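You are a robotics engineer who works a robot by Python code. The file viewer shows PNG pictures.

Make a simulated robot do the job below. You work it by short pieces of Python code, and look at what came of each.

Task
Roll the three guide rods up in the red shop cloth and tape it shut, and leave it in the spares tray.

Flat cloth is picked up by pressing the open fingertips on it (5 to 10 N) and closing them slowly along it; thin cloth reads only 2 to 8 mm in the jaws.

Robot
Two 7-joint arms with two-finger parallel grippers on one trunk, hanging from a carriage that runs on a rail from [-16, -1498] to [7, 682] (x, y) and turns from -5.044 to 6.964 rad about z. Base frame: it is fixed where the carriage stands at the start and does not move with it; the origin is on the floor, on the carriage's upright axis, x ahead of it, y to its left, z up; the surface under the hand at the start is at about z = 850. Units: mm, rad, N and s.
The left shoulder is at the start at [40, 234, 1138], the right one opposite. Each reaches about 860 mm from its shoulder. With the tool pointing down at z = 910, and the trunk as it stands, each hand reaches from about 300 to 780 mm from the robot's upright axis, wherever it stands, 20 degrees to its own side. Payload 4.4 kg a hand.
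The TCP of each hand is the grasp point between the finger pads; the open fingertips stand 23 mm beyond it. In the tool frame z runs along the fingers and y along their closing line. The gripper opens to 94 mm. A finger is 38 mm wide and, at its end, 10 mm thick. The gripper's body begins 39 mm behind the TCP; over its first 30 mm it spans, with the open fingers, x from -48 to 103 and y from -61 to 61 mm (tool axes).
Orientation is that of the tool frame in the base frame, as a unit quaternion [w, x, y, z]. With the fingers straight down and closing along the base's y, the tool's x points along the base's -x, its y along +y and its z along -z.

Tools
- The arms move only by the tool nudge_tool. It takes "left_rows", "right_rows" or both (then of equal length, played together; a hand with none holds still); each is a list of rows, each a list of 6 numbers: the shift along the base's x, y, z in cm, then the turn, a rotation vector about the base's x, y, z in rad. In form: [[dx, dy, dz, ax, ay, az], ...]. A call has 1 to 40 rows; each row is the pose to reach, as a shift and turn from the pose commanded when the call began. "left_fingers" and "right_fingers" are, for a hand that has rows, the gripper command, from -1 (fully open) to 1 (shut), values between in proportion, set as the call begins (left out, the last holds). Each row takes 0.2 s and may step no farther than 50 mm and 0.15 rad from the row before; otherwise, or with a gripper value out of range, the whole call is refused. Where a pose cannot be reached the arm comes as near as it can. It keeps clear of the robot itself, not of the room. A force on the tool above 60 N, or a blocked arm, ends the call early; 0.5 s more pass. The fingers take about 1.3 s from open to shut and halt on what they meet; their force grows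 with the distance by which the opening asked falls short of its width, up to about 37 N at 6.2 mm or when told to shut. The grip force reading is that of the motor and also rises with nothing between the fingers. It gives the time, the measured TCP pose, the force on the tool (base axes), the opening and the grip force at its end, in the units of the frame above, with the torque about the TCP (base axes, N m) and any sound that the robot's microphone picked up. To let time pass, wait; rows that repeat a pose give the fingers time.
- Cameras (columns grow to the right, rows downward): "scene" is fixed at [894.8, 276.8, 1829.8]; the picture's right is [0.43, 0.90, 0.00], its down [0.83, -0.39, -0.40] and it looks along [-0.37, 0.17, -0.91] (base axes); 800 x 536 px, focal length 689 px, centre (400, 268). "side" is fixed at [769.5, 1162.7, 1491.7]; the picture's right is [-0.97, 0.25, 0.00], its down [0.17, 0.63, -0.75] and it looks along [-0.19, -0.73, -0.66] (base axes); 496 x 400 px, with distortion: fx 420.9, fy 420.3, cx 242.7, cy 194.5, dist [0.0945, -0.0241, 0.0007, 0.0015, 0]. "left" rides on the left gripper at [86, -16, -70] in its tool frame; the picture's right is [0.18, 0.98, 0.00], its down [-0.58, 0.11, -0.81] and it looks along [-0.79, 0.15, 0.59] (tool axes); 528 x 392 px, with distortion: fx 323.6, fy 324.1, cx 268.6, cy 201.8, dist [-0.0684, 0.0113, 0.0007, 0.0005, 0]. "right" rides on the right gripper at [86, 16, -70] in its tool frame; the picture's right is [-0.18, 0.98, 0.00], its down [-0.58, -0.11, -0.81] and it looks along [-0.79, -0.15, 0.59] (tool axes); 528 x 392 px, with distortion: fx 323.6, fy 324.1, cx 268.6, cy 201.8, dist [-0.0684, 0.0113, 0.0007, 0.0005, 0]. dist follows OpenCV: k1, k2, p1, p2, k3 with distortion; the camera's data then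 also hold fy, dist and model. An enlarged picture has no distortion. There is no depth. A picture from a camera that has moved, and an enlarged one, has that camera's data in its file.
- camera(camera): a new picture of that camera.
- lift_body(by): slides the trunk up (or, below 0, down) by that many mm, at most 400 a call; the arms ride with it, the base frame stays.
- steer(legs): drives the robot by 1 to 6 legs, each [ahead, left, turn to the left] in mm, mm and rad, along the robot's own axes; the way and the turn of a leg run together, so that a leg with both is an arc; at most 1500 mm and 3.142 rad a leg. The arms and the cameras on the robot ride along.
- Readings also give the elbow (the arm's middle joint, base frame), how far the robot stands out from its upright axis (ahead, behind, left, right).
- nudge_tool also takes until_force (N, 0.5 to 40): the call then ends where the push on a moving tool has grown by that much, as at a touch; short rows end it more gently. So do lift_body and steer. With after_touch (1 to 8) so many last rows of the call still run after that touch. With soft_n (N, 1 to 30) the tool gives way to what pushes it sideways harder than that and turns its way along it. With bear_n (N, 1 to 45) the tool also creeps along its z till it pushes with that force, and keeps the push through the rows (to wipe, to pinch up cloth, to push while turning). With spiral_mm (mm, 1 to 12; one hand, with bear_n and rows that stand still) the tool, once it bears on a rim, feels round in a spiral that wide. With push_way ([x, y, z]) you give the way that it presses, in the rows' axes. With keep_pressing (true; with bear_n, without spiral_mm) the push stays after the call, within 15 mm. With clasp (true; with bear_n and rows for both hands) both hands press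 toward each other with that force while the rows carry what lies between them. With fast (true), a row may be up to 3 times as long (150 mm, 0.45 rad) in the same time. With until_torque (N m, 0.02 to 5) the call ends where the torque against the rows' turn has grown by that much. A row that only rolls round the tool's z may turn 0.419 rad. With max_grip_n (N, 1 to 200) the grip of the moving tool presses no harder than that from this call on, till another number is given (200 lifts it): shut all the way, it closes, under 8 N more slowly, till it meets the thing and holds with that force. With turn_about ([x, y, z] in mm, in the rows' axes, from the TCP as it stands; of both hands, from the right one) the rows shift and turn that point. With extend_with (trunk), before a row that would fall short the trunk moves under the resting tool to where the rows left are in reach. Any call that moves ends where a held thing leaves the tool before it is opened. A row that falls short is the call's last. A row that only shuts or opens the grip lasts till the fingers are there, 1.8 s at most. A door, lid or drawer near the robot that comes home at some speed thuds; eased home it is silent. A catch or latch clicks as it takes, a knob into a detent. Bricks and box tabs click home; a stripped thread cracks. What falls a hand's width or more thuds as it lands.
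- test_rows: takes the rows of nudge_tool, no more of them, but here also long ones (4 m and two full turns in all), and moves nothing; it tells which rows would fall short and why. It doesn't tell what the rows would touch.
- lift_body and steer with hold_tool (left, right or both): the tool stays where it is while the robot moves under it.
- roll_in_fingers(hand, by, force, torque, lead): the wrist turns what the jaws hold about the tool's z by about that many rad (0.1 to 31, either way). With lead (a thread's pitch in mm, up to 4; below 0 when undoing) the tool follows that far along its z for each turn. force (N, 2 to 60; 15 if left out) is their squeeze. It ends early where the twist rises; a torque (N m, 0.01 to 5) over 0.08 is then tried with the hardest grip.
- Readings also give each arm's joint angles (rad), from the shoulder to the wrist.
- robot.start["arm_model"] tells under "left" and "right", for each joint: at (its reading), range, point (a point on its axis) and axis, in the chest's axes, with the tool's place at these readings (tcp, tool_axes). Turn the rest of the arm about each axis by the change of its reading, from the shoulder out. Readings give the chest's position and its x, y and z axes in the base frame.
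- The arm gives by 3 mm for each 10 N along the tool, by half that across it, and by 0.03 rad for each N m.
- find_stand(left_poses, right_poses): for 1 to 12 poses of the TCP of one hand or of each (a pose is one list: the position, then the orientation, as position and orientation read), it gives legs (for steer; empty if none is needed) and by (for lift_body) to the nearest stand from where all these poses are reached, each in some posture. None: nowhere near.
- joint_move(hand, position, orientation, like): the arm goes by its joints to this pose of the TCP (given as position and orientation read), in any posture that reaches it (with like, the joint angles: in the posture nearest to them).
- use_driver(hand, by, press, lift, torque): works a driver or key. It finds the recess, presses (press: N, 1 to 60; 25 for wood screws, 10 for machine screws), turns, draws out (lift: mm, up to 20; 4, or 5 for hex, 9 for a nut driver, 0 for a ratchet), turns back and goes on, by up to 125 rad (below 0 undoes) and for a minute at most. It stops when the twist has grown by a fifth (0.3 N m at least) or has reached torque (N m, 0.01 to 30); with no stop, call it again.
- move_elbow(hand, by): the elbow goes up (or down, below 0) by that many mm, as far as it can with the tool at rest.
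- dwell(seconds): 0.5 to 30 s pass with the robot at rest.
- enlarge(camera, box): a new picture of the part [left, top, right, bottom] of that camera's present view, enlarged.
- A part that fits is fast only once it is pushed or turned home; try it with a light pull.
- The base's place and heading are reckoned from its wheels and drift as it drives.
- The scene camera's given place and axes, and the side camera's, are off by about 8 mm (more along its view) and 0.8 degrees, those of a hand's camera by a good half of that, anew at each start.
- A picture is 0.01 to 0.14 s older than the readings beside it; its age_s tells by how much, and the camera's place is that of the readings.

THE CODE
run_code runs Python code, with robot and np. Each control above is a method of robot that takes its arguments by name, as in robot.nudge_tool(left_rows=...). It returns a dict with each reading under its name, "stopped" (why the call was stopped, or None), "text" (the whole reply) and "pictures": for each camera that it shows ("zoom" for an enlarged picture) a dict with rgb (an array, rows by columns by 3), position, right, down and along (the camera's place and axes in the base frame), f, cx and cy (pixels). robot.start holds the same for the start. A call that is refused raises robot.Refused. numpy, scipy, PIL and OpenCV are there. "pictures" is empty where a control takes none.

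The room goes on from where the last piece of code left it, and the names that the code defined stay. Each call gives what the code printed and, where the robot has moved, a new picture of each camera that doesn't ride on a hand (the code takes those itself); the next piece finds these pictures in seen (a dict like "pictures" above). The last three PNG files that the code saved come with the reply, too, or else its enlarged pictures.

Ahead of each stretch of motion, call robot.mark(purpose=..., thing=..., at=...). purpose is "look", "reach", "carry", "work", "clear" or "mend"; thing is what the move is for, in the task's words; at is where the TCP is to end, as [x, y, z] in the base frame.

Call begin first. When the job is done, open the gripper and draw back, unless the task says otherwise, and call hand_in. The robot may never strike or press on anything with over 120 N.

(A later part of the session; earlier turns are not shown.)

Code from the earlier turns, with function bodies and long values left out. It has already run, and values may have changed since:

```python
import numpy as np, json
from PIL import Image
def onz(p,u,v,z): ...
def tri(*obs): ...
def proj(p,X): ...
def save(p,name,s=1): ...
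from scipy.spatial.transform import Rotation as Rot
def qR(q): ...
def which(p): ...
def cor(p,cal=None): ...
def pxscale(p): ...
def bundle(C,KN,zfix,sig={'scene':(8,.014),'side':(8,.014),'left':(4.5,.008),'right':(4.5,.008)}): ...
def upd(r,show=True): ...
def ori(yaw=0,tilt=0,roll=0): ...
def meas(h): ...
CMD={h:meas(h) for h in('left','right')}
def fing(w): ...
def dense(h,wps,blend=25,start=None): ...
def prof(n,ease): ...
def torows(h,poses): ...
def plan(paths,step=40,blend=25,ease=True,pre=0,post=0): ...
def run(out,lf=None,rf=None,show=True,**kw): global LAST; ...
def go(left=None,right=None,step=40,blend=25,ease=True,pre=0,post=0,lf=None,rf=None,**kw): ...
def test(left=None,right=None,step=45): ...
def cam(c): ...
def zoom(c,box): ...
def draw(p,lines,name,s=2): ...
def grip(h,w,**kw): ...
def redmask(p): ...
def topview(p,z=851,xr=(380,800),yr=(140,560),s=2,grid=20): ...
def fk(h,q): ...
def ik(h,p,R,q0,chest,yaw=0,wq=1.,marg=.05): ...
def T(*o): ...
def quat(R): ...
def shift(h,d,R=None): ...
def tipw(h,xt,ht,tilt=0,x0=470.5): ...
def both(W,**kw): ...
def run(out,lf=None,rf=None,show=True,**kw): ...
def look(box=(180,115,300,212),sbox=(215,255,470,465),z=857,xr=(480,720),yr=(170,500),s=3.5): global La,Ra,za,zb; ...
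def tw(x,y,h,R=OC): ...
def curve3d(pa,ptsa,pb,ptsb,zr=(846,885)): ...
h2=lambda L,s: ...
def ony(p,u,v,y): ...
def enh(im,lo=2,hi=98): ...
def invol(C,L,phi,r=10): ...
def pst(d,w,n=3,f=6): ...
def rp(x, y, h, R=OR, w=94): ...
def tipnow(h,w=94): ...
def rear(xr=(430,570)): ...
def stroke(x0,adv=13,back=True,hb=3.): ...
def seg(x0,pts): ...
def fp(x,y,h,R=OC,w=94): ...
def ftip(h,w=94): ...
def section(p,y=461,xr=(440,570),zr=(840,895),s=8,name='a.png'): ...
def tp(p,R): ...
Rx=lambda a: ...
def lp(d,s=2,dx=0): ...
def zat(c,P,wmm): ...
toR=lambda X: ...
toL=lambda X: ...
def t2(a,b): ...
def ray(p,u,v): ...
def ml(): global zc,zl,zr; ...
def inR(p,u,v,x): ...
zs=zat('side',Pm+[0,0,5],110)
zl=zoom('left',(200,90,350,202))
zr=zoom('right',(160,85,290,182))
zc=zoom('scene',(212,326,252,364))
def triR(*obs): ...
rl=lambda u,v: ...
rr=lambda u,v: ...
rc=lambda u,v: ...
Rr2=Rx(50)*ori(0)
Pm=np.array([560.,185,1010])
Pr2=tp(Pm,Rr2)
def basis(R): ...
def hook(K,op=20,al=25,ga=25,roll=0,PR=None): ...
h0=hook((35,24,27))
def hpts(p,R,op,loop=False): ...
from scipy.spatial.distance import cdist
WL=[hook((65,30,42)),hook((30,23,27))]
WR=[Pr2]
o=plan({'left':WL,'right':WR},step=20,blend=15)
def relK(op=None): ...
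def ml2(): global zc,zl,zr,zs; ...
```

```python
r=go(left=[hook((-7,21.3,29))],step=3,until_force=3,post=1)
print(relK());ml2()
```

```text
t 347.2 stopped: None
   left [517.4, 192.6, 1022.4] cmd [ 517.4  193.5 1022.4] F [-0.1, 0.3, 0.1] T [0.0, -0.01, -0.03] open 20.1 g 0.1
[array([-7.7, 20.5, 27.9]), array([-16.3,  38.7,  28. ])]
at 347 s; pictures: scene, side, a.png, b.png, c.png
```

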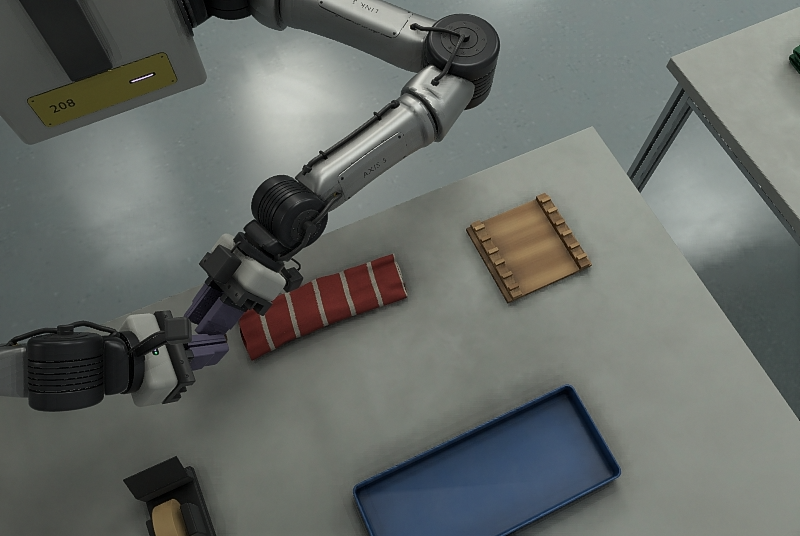

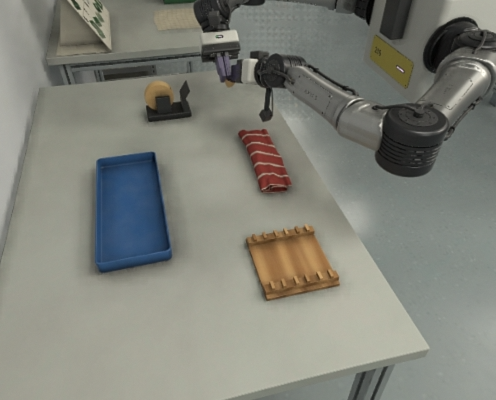

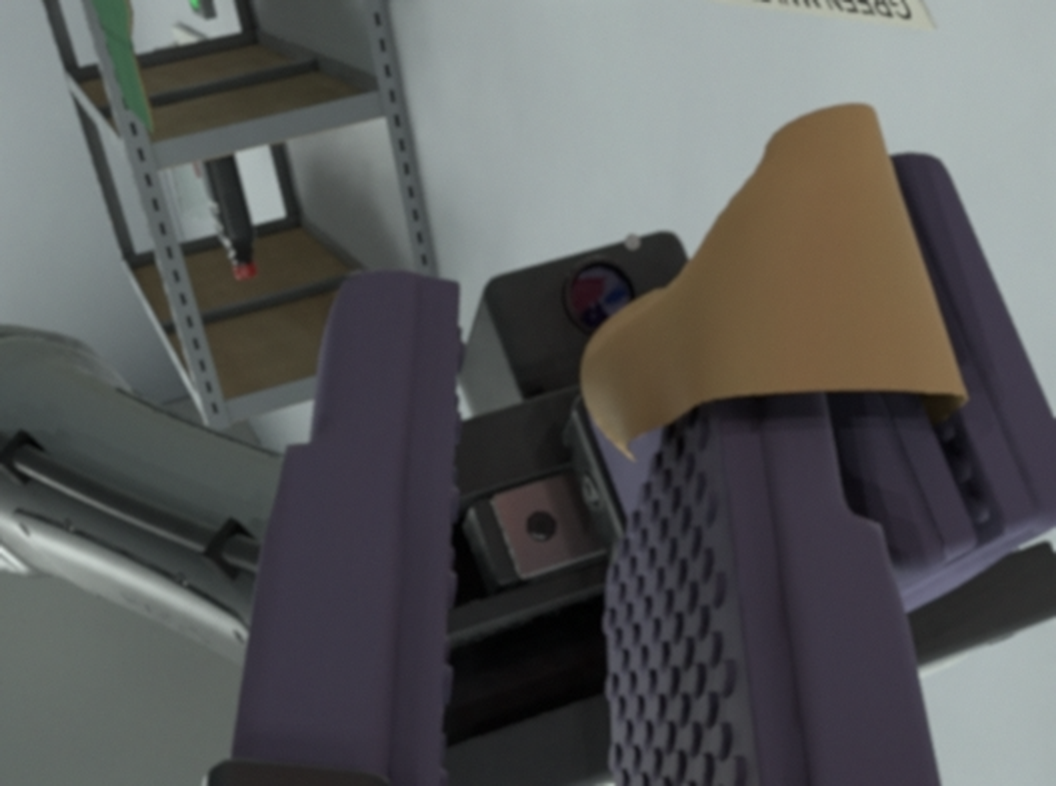

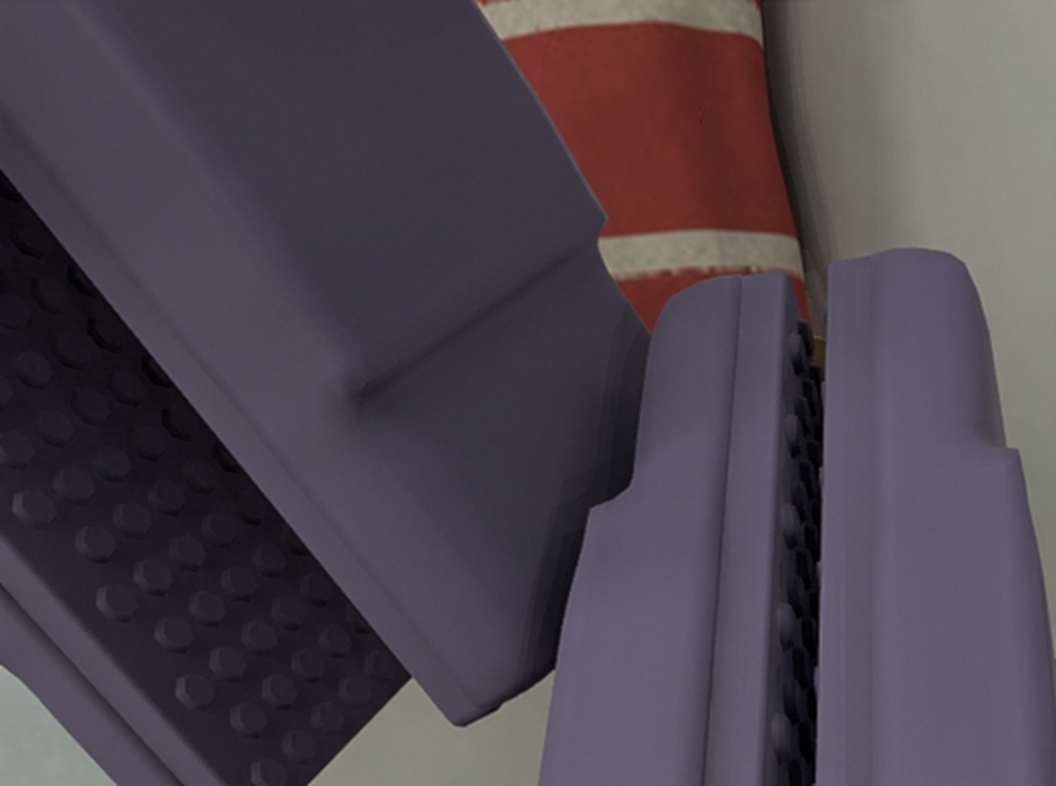

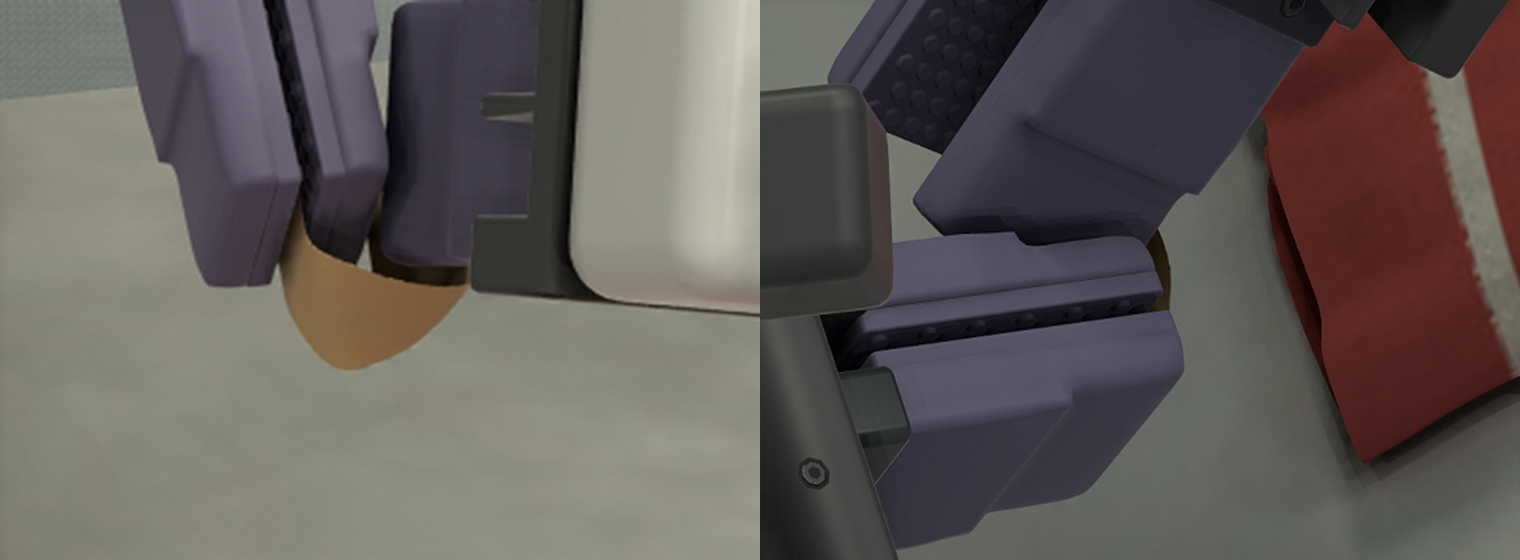

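```python
r=go(left=[hook((-9,26,32),al=20,ga=23,roll=12),hook((-12,27,38),al=12,ga=18,roll=35)],step=4,blend=3,post=1)
print(relK());ml2()
```

```text
Traceback (most recent call last):
  File "code170", line 1, in <module>
    r=go(left=[hook((-9,26,32),al=20,ga=23,roll=12),hook((-12,27,38),al=12,ga=18,roll=35)],step=4,blend=3,post=1)
  File "code8", line 50, in go
    return run(plan({h:w for h,w in(('left',left),('right',right)) if w},step,blend,ease,pre,post),lf,rf,**kw)
  File "code40", line 4, in run
    r=_run(out,lf,rf,False,**kw)
  File "code8", line 44, in run
    r=robot.nudge_tool(**a,**kw);upd(r,show)
Refused: the rows must be a list of 1 to 40 entries
at 347 s; pictures: none, as the robot has not moved
```

```python
r=go(left=[hook((-9,26,32),al=20,ga=23,roll=12),hook((-12,27,38),al=12,ga=18,roll=35)],step=18,blend=8,post=1)
print(relK());ml2()
```

```text
t 350.4 stopped: None
   left [513.2, 203.3, 1010.3] cmd [ 514.   204.8 1010.4] F [0.3, 0.9, 0.8] T [-0.02, 0.0, 0.0] open 20.4 g 0.4
[array([-13. ,  26.7,  36.4]), array([-17.3,  43. ,  47.8])]
at 350 s; pictures: scene, side, a.png, b.png, c.png
```

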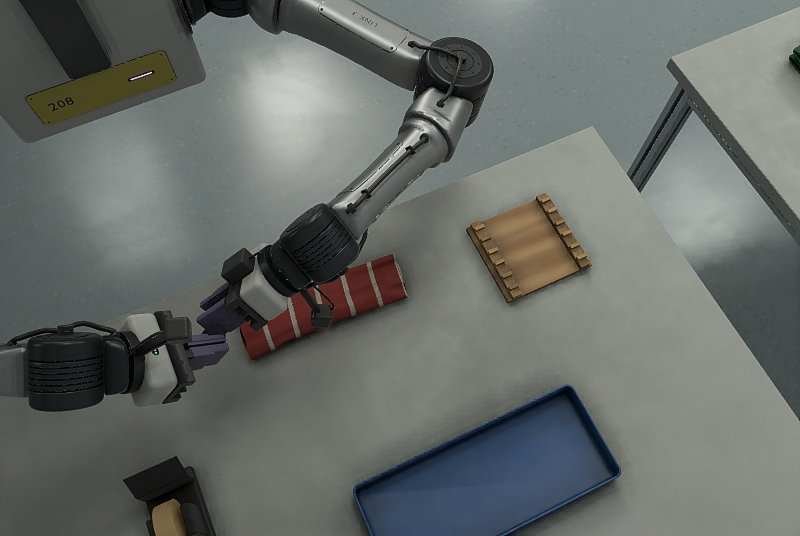

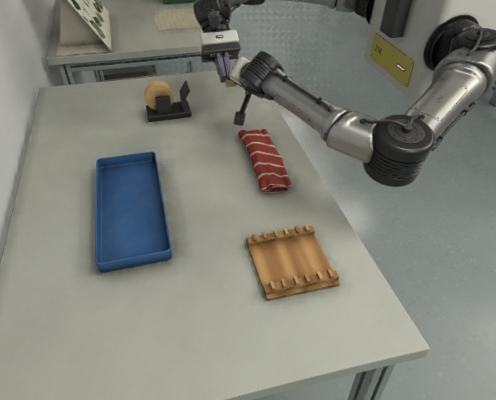

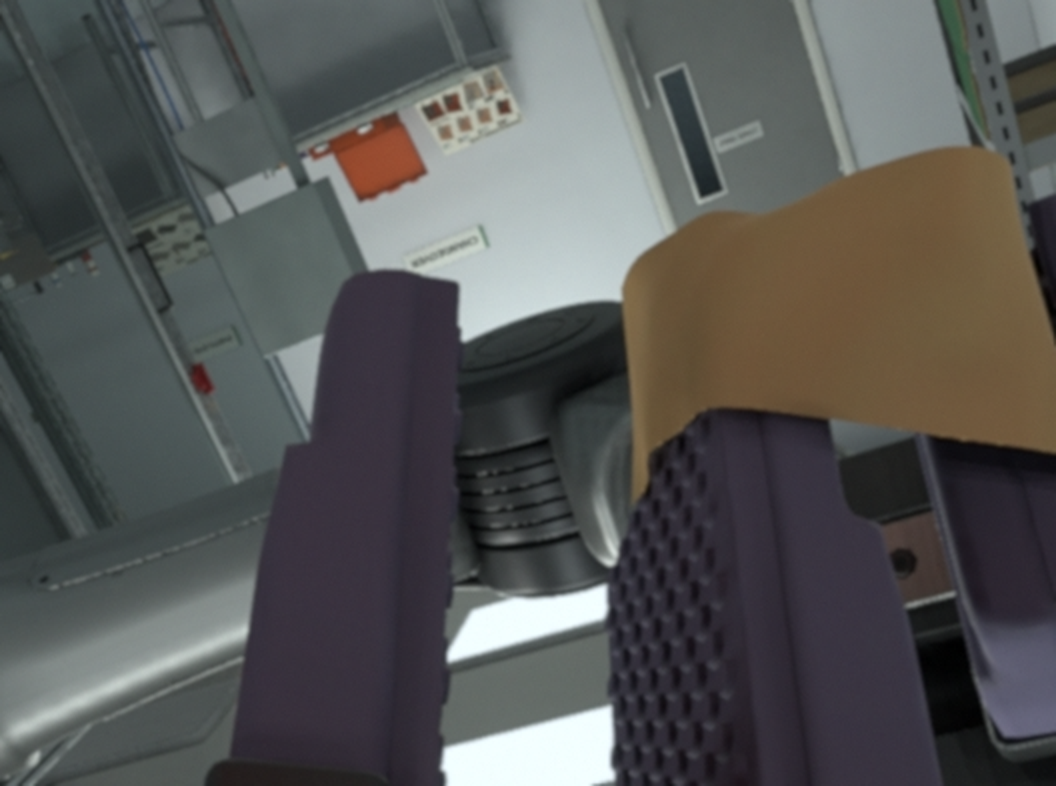

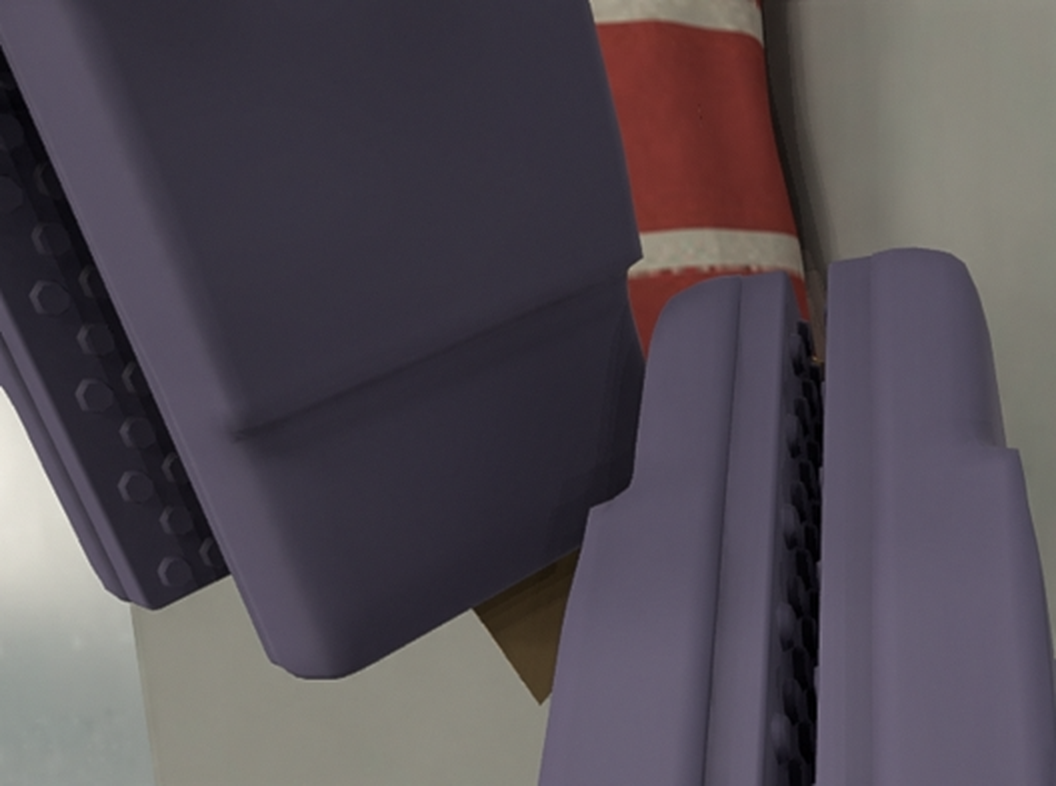

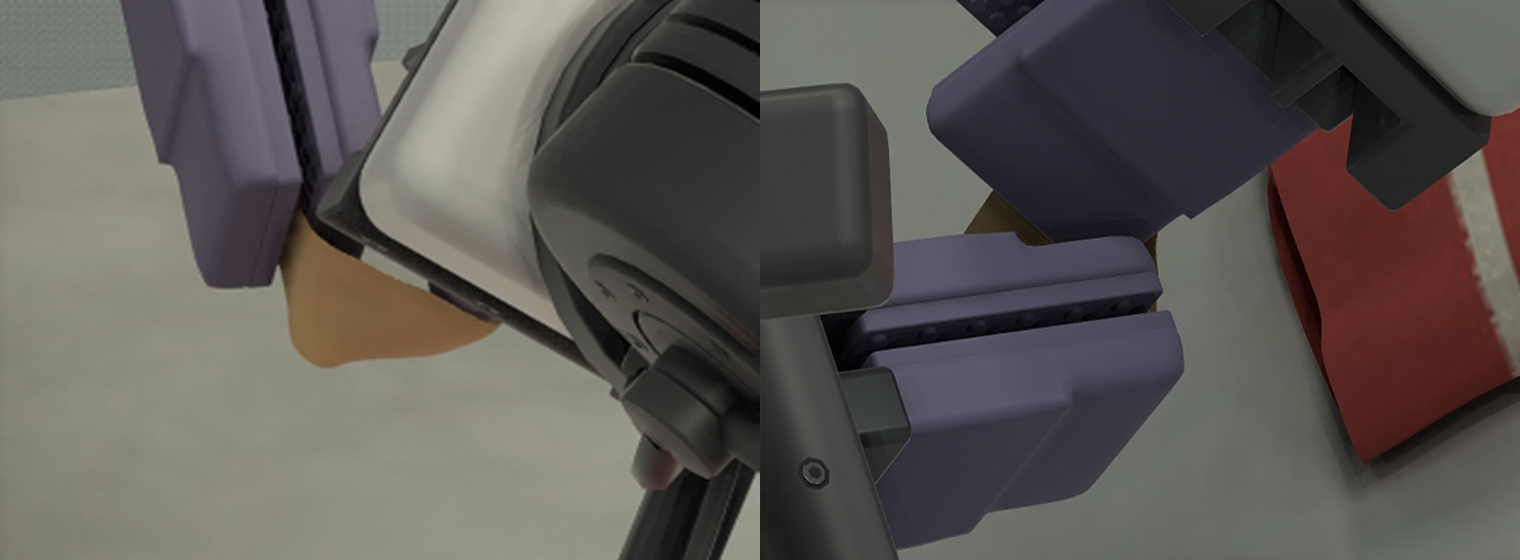

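```python
WL=[hook((-9,22,46),al=6,ga=10,roll=65),hook((-7,11,54),al=0,ga=2,roll=105)]
test(left=WL)
o=plan({'left':WL},step=26,blend=10,post=1)
print(len(o['left']),[round(cdist(hpts(*a,20),hpts(*Pr2,1.5)).min()) for a in o['left']])
r=run(o)
print(relK());ml2();print([l for l in LAST['text'].split('\n') if 'allow' in l])
```

```text
every row is in reach
19 [12, 12, 12, 12, 13, 13, 13, 14, 14, 14, 15, 15, 16, 16, 17, 18, 19, 19, 19]
t 354.4 stopped: None
   left [533.4, 229.6, 994.9] cmd [534.  230.5 993.6] F [0.9, -0.5, -0.3] T [0.0, 0.03, 0.01] open 20.1 g 0.0
[array([-6.6,  5.6, 71.3]), array([-6.6, 10.8, 51.9])]
["left joints allow a turn about the tool's z of: [0.524, -5.934]"]
at 354 s; pictures: scene, side, a.png, b.png, c.png
```

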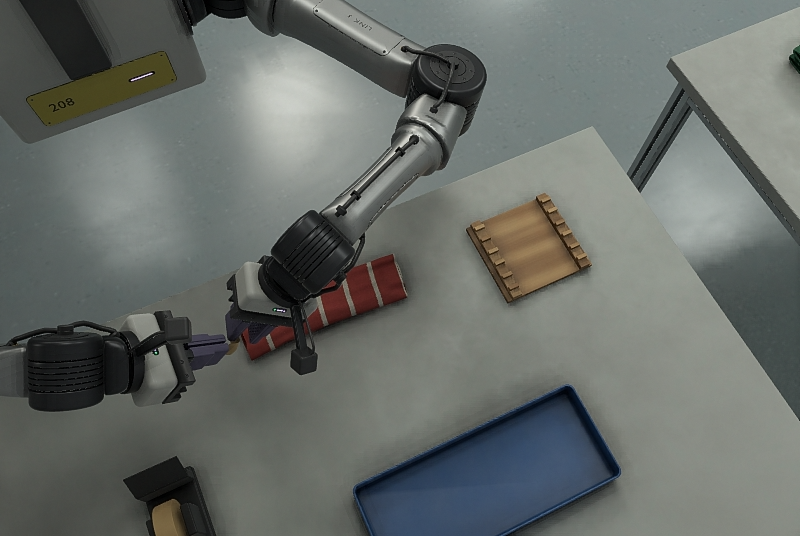

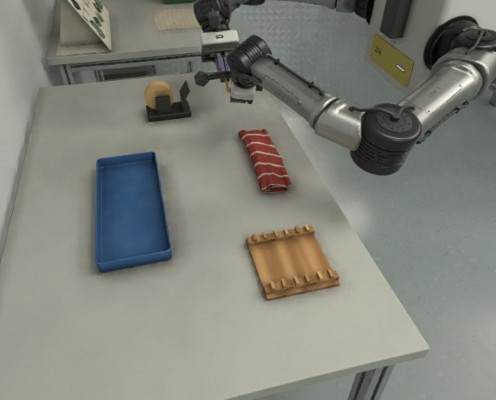

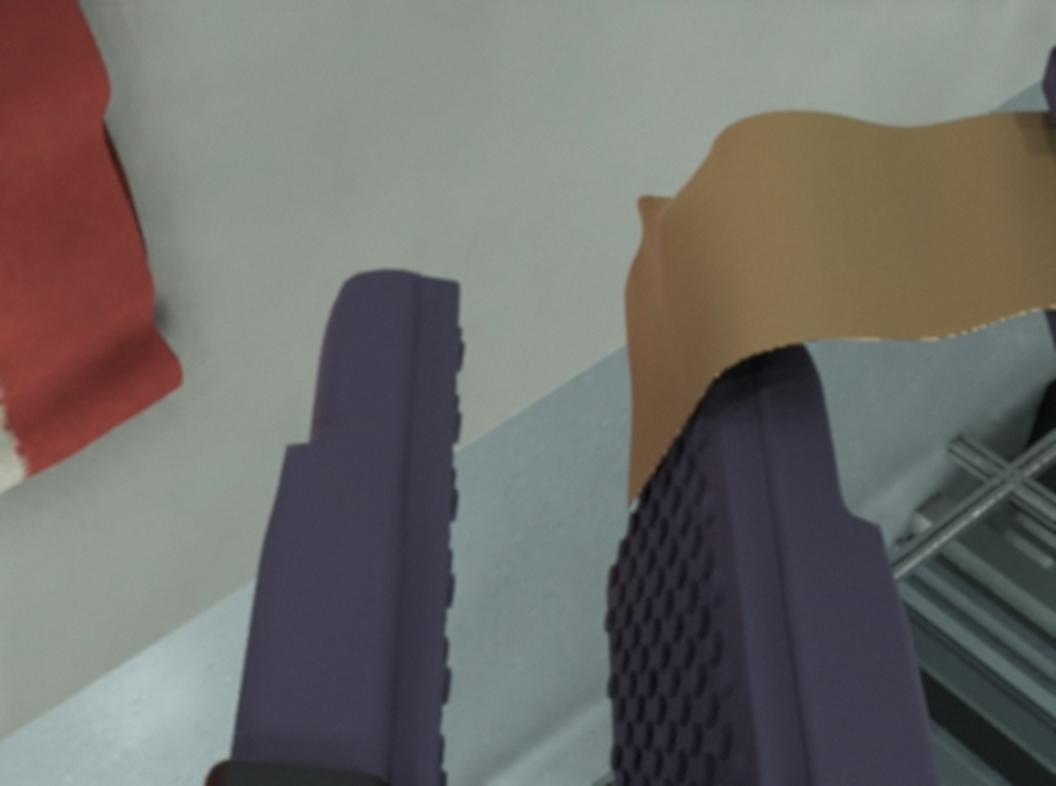

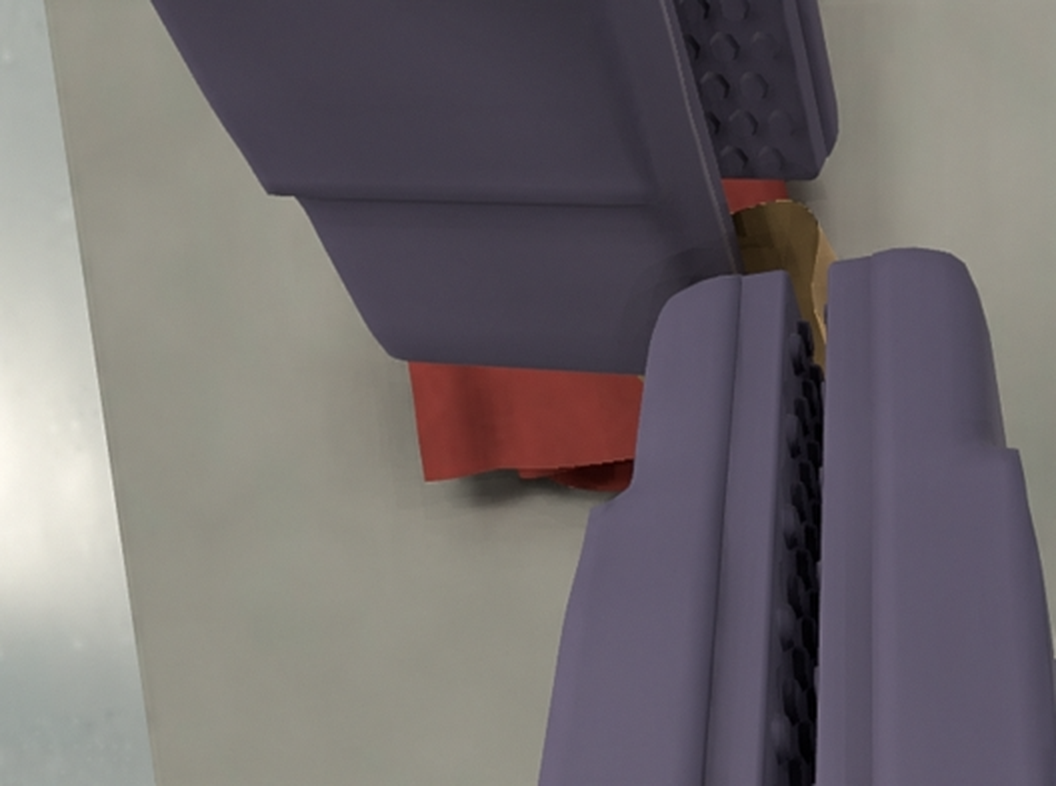

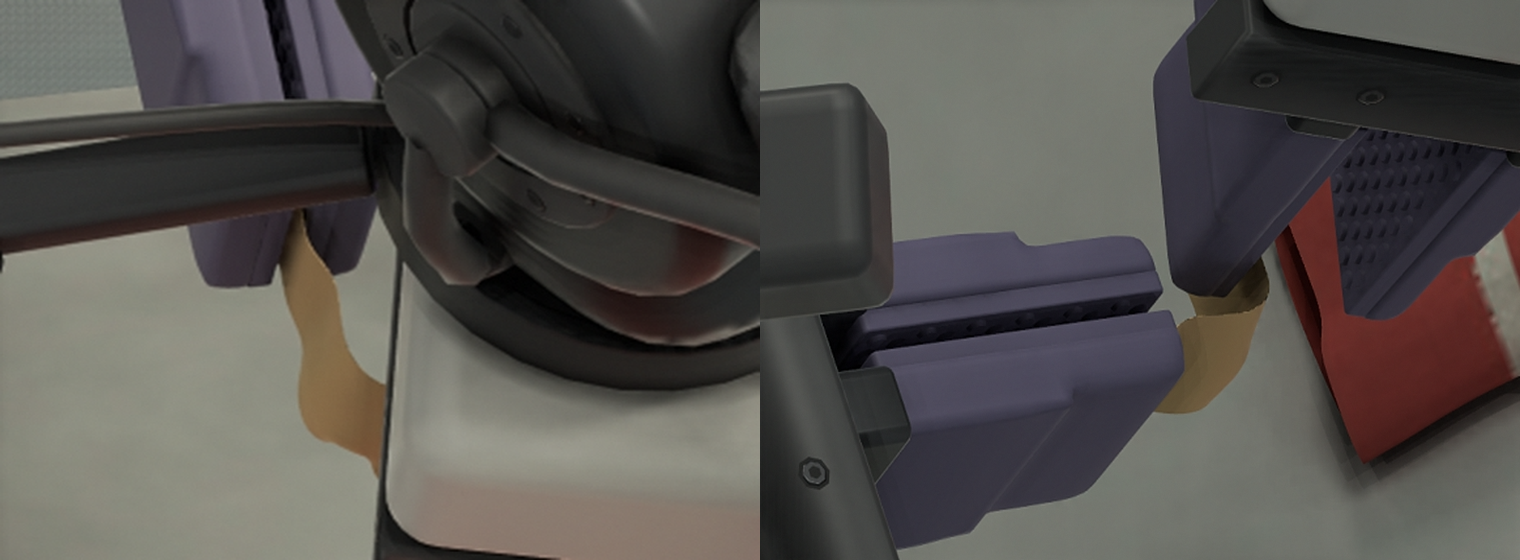

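```python
WL=[hook((-8,3,60),al=0,ga=0,roll=116),hook((-8,-3,70),al=0,ga=0,roll=125)]
o=plan({'left':WL},step=9,blend=6,post=1)
print(len(o['left']),[round(cdist(hpts(*a,20),hpts(*Pr2,1.5)).min()) for a in o['left']])
r=run(o)
print(relK());ml2()
```

```text
16 [20, 20, 21, 22, 23, 24, 25, 27, 28, 30, 32, 34, 35, 35, 35, 35]
t 357.7 stopped: None
   left [552.2, 245.8, 980.3] cmd [553.2 245.3 979. ] F [-0.9, 0.3, 1.0] T [-0.02, 0.03, -0.01] open 20.7 g 0.2
[array([ -6.5, -14.7,  85.7]), array([-6.7, -2.8, 68.7])]
at 358 s; pictures: scene, side, a.png, b.png, c.png
```

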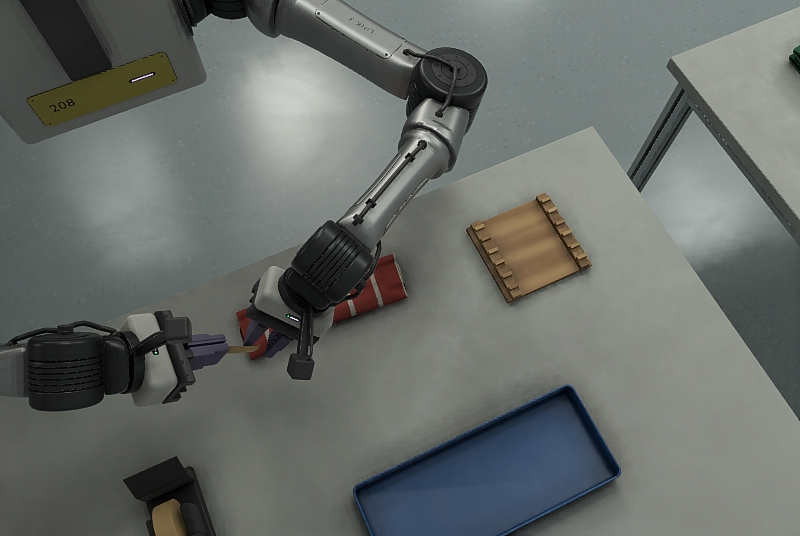

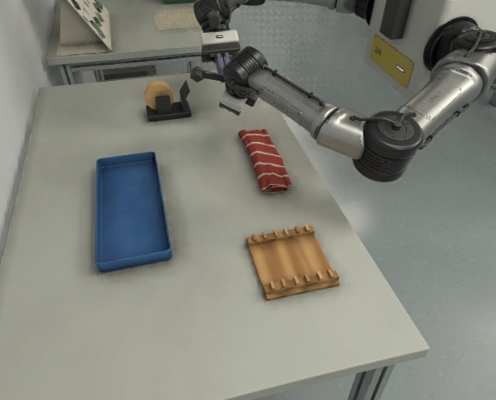

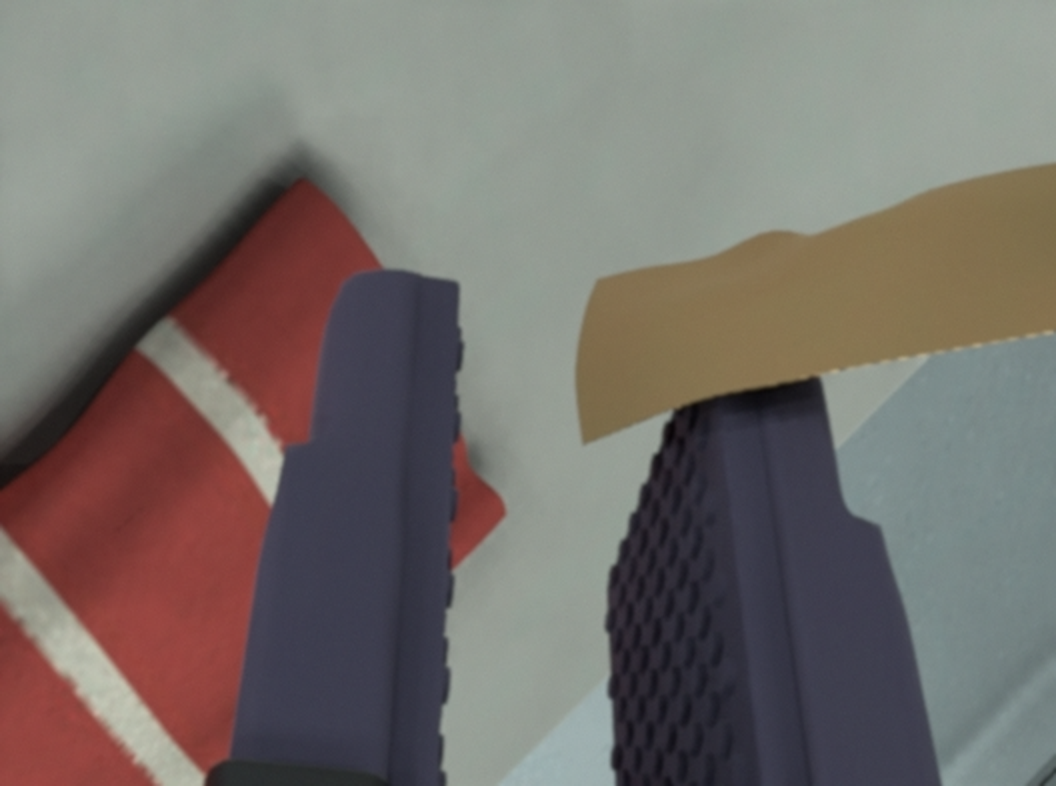

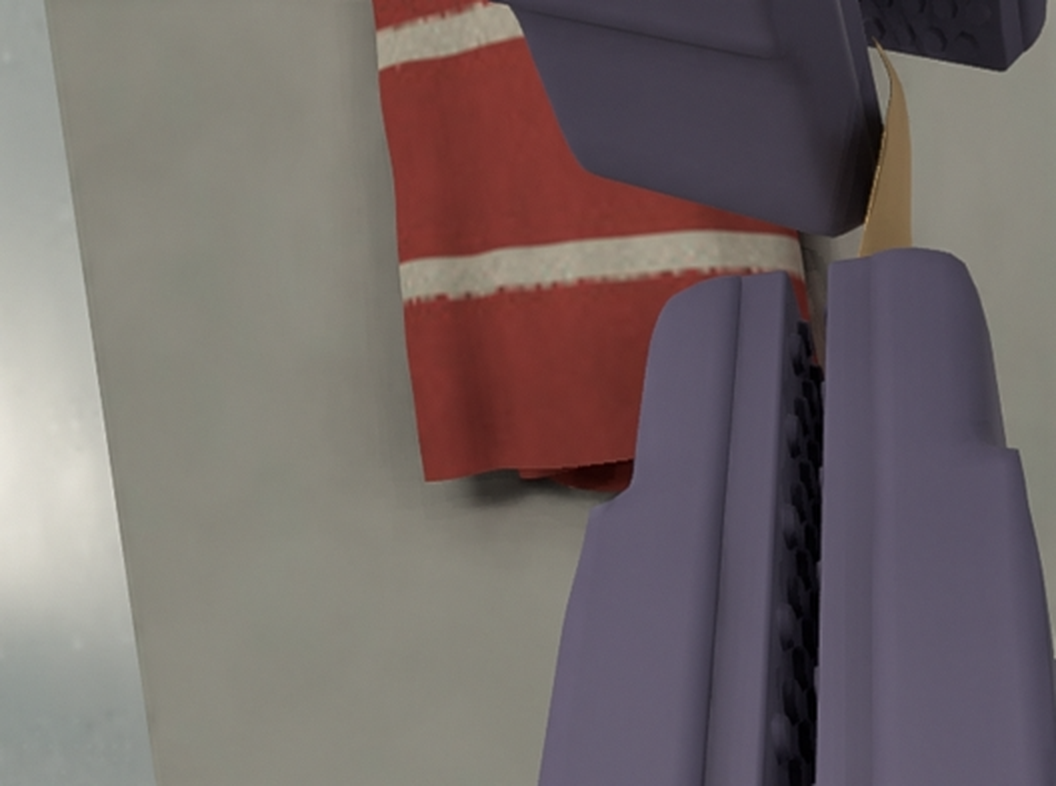

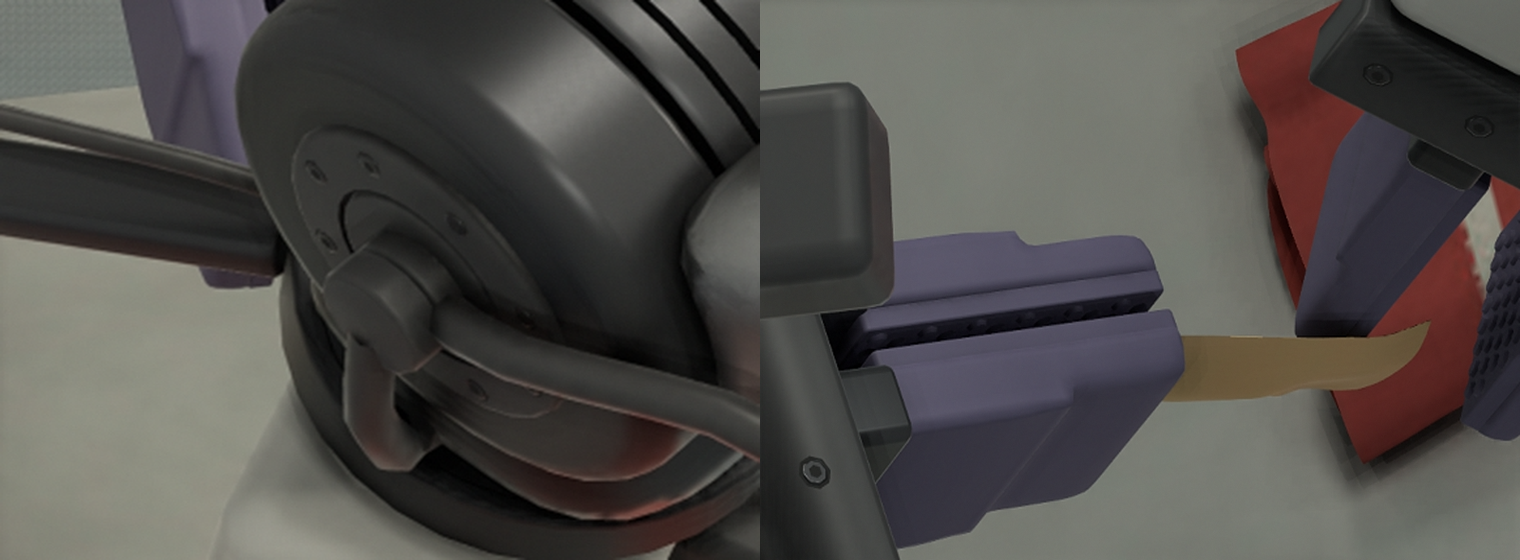

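```python
WL=[hook((2,-3.5,76),al=0,ga=0,roll=125),hook((20,0,84),al=0,ga=0,roll=125)]
r=go(left=WL,step=5,blend=6,post=1)
print(relK());ml2()
```

```text
t 359.7 stopped: None
   left [549.5, 273.4, 992.9] cmd [550.2 274.  991.5] F [0.0, -0.3, 0.2] T [-0.02, -0.02, -0.01] open 20.2 g 0.0
[array([ 20.9, -11.6,  98.7]), array([20.7, -0. , 82.1])]
at 360 s; pictures: scene, side, a.png, b.png, c.png
```

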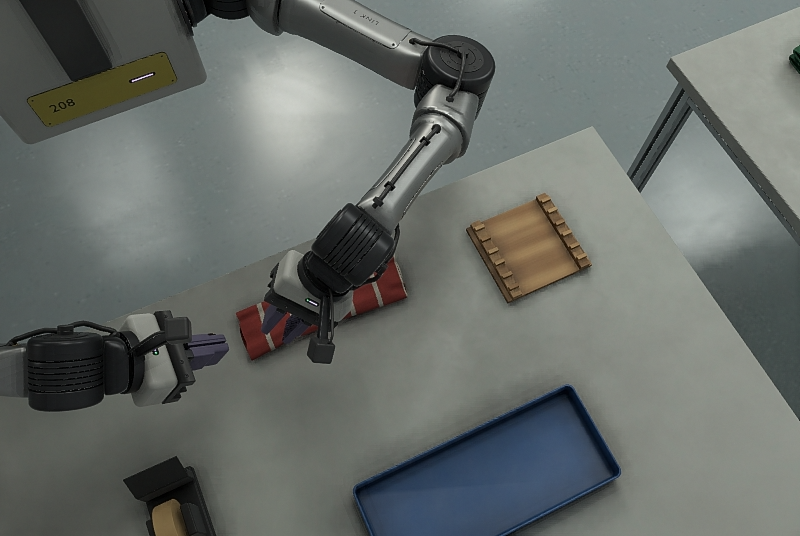

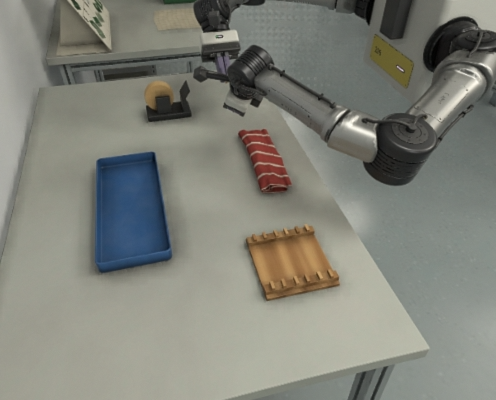

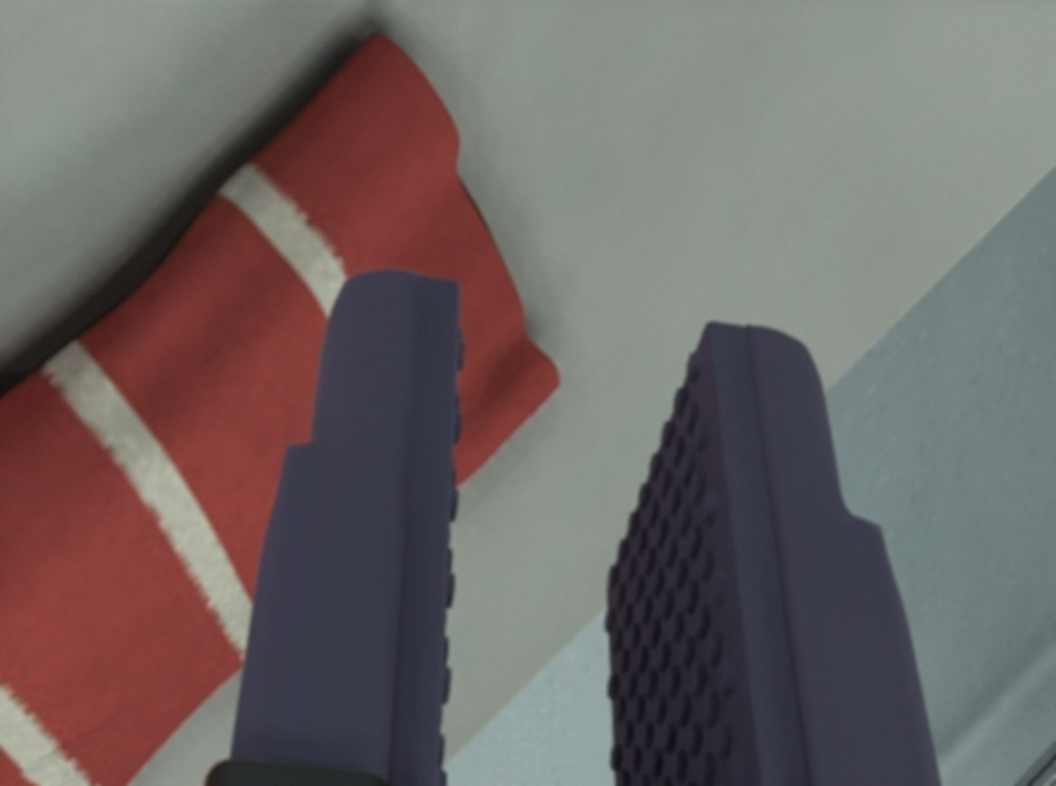

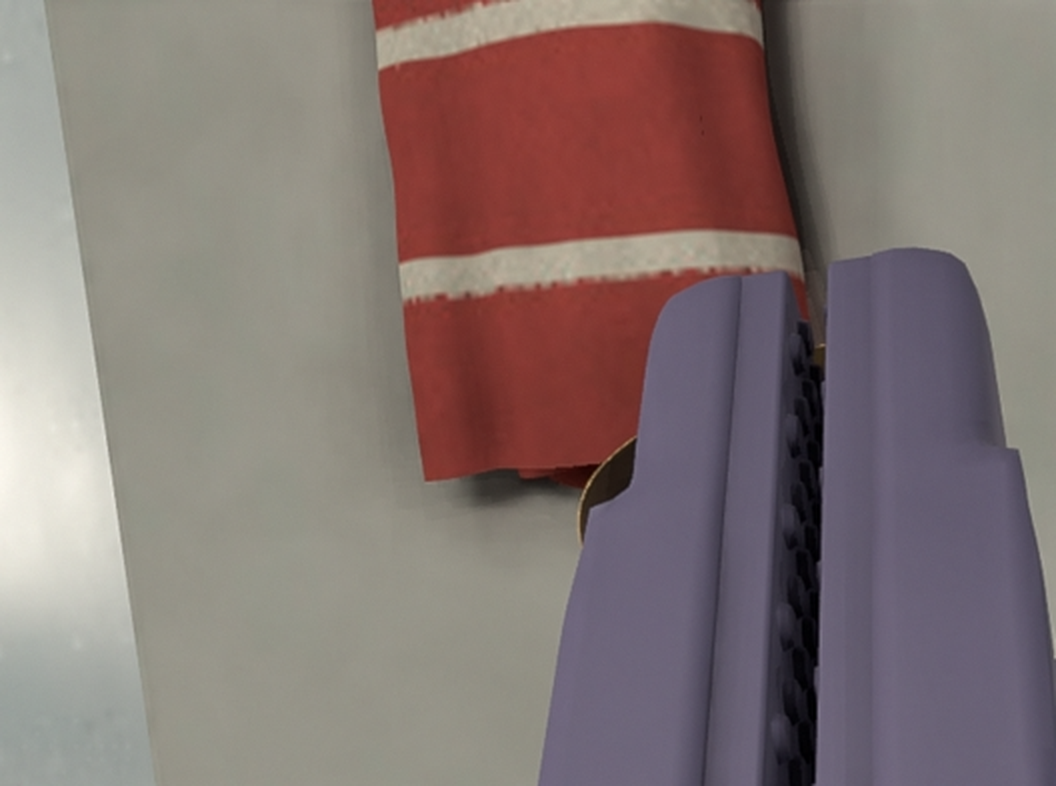

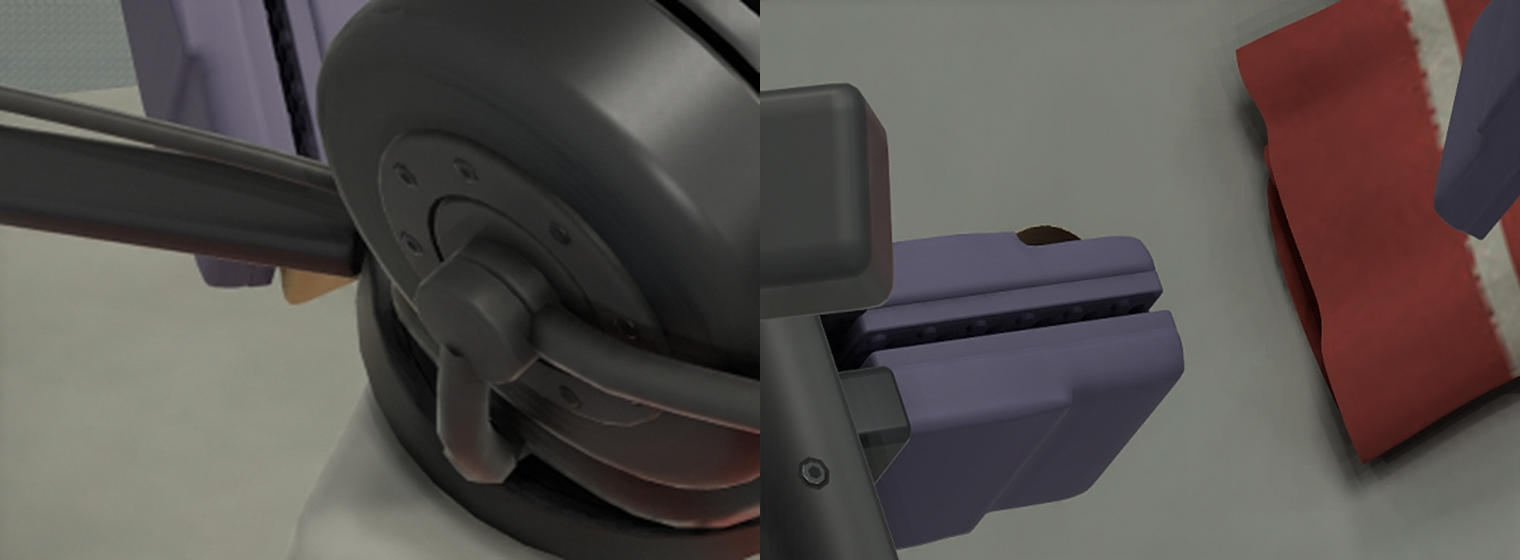

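```python
La=cam('left');save(La,'a.png',2)
zr=zoom('right',(190,100,290,185));save(zr,'b.png',2)
zc=zoom('scene',(195,325,240,365));save(zc,'c.png',1.4)
print(LAST['text'][:1300])
```

```text
clock: 359.7
left_position: [549.5, 273.4, 992.9]
left_orientation: [0.325, 0.897, -0.282, 0.103]
left_contact_force: [0.0, -0.3, 0.2]
left_wrist_torque: [-0.02, -0.02, -0.01]
left_opening: 20.2
left_gripper_force: 0.0
left_joint angles: [1.429, 0.717, -1.271, 1.707, 1.887, -1.213, -2.812]
left_elbow: [343.7, 624.0, 1049.5]
right_position: [559.1, 167.8, 1024.5]
right_orientation: [-0.299, 0.643, 0.639, 0.298]
right_contact_force: [0.9, 0.1, -0.3]
right_wrist_torque: [-0.01, 0.02, -0.04]
right_opening: 1.4
right_gripper_force: 37.3
right_joint angles: [1.621, 0.517, -1.517, 1.604, -1.051, 0.894, -0.628]
right_elbow: [382.8, -226.9, 1099.7]
left joints allow a turn about the tool's z of: [0.175, -6.283]
trunk travel left (down, up): [-221.0, 549.0]
robot x, y, heading: [0.5, 165.0, -0.002]
stands out: [657.0, 94.0, 536.0, 462.0]
chest position: [1.4, 163.9, 1082.8]
chest axes: [[1.0, -0.0022, 0.0], [0.0022, 1.0, 0.0], [0.0, 0.0, 1.0]]
stops so far: 2, the hardest at 100 N
at 360 s; pictures: a.png, b.png, c.png
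```

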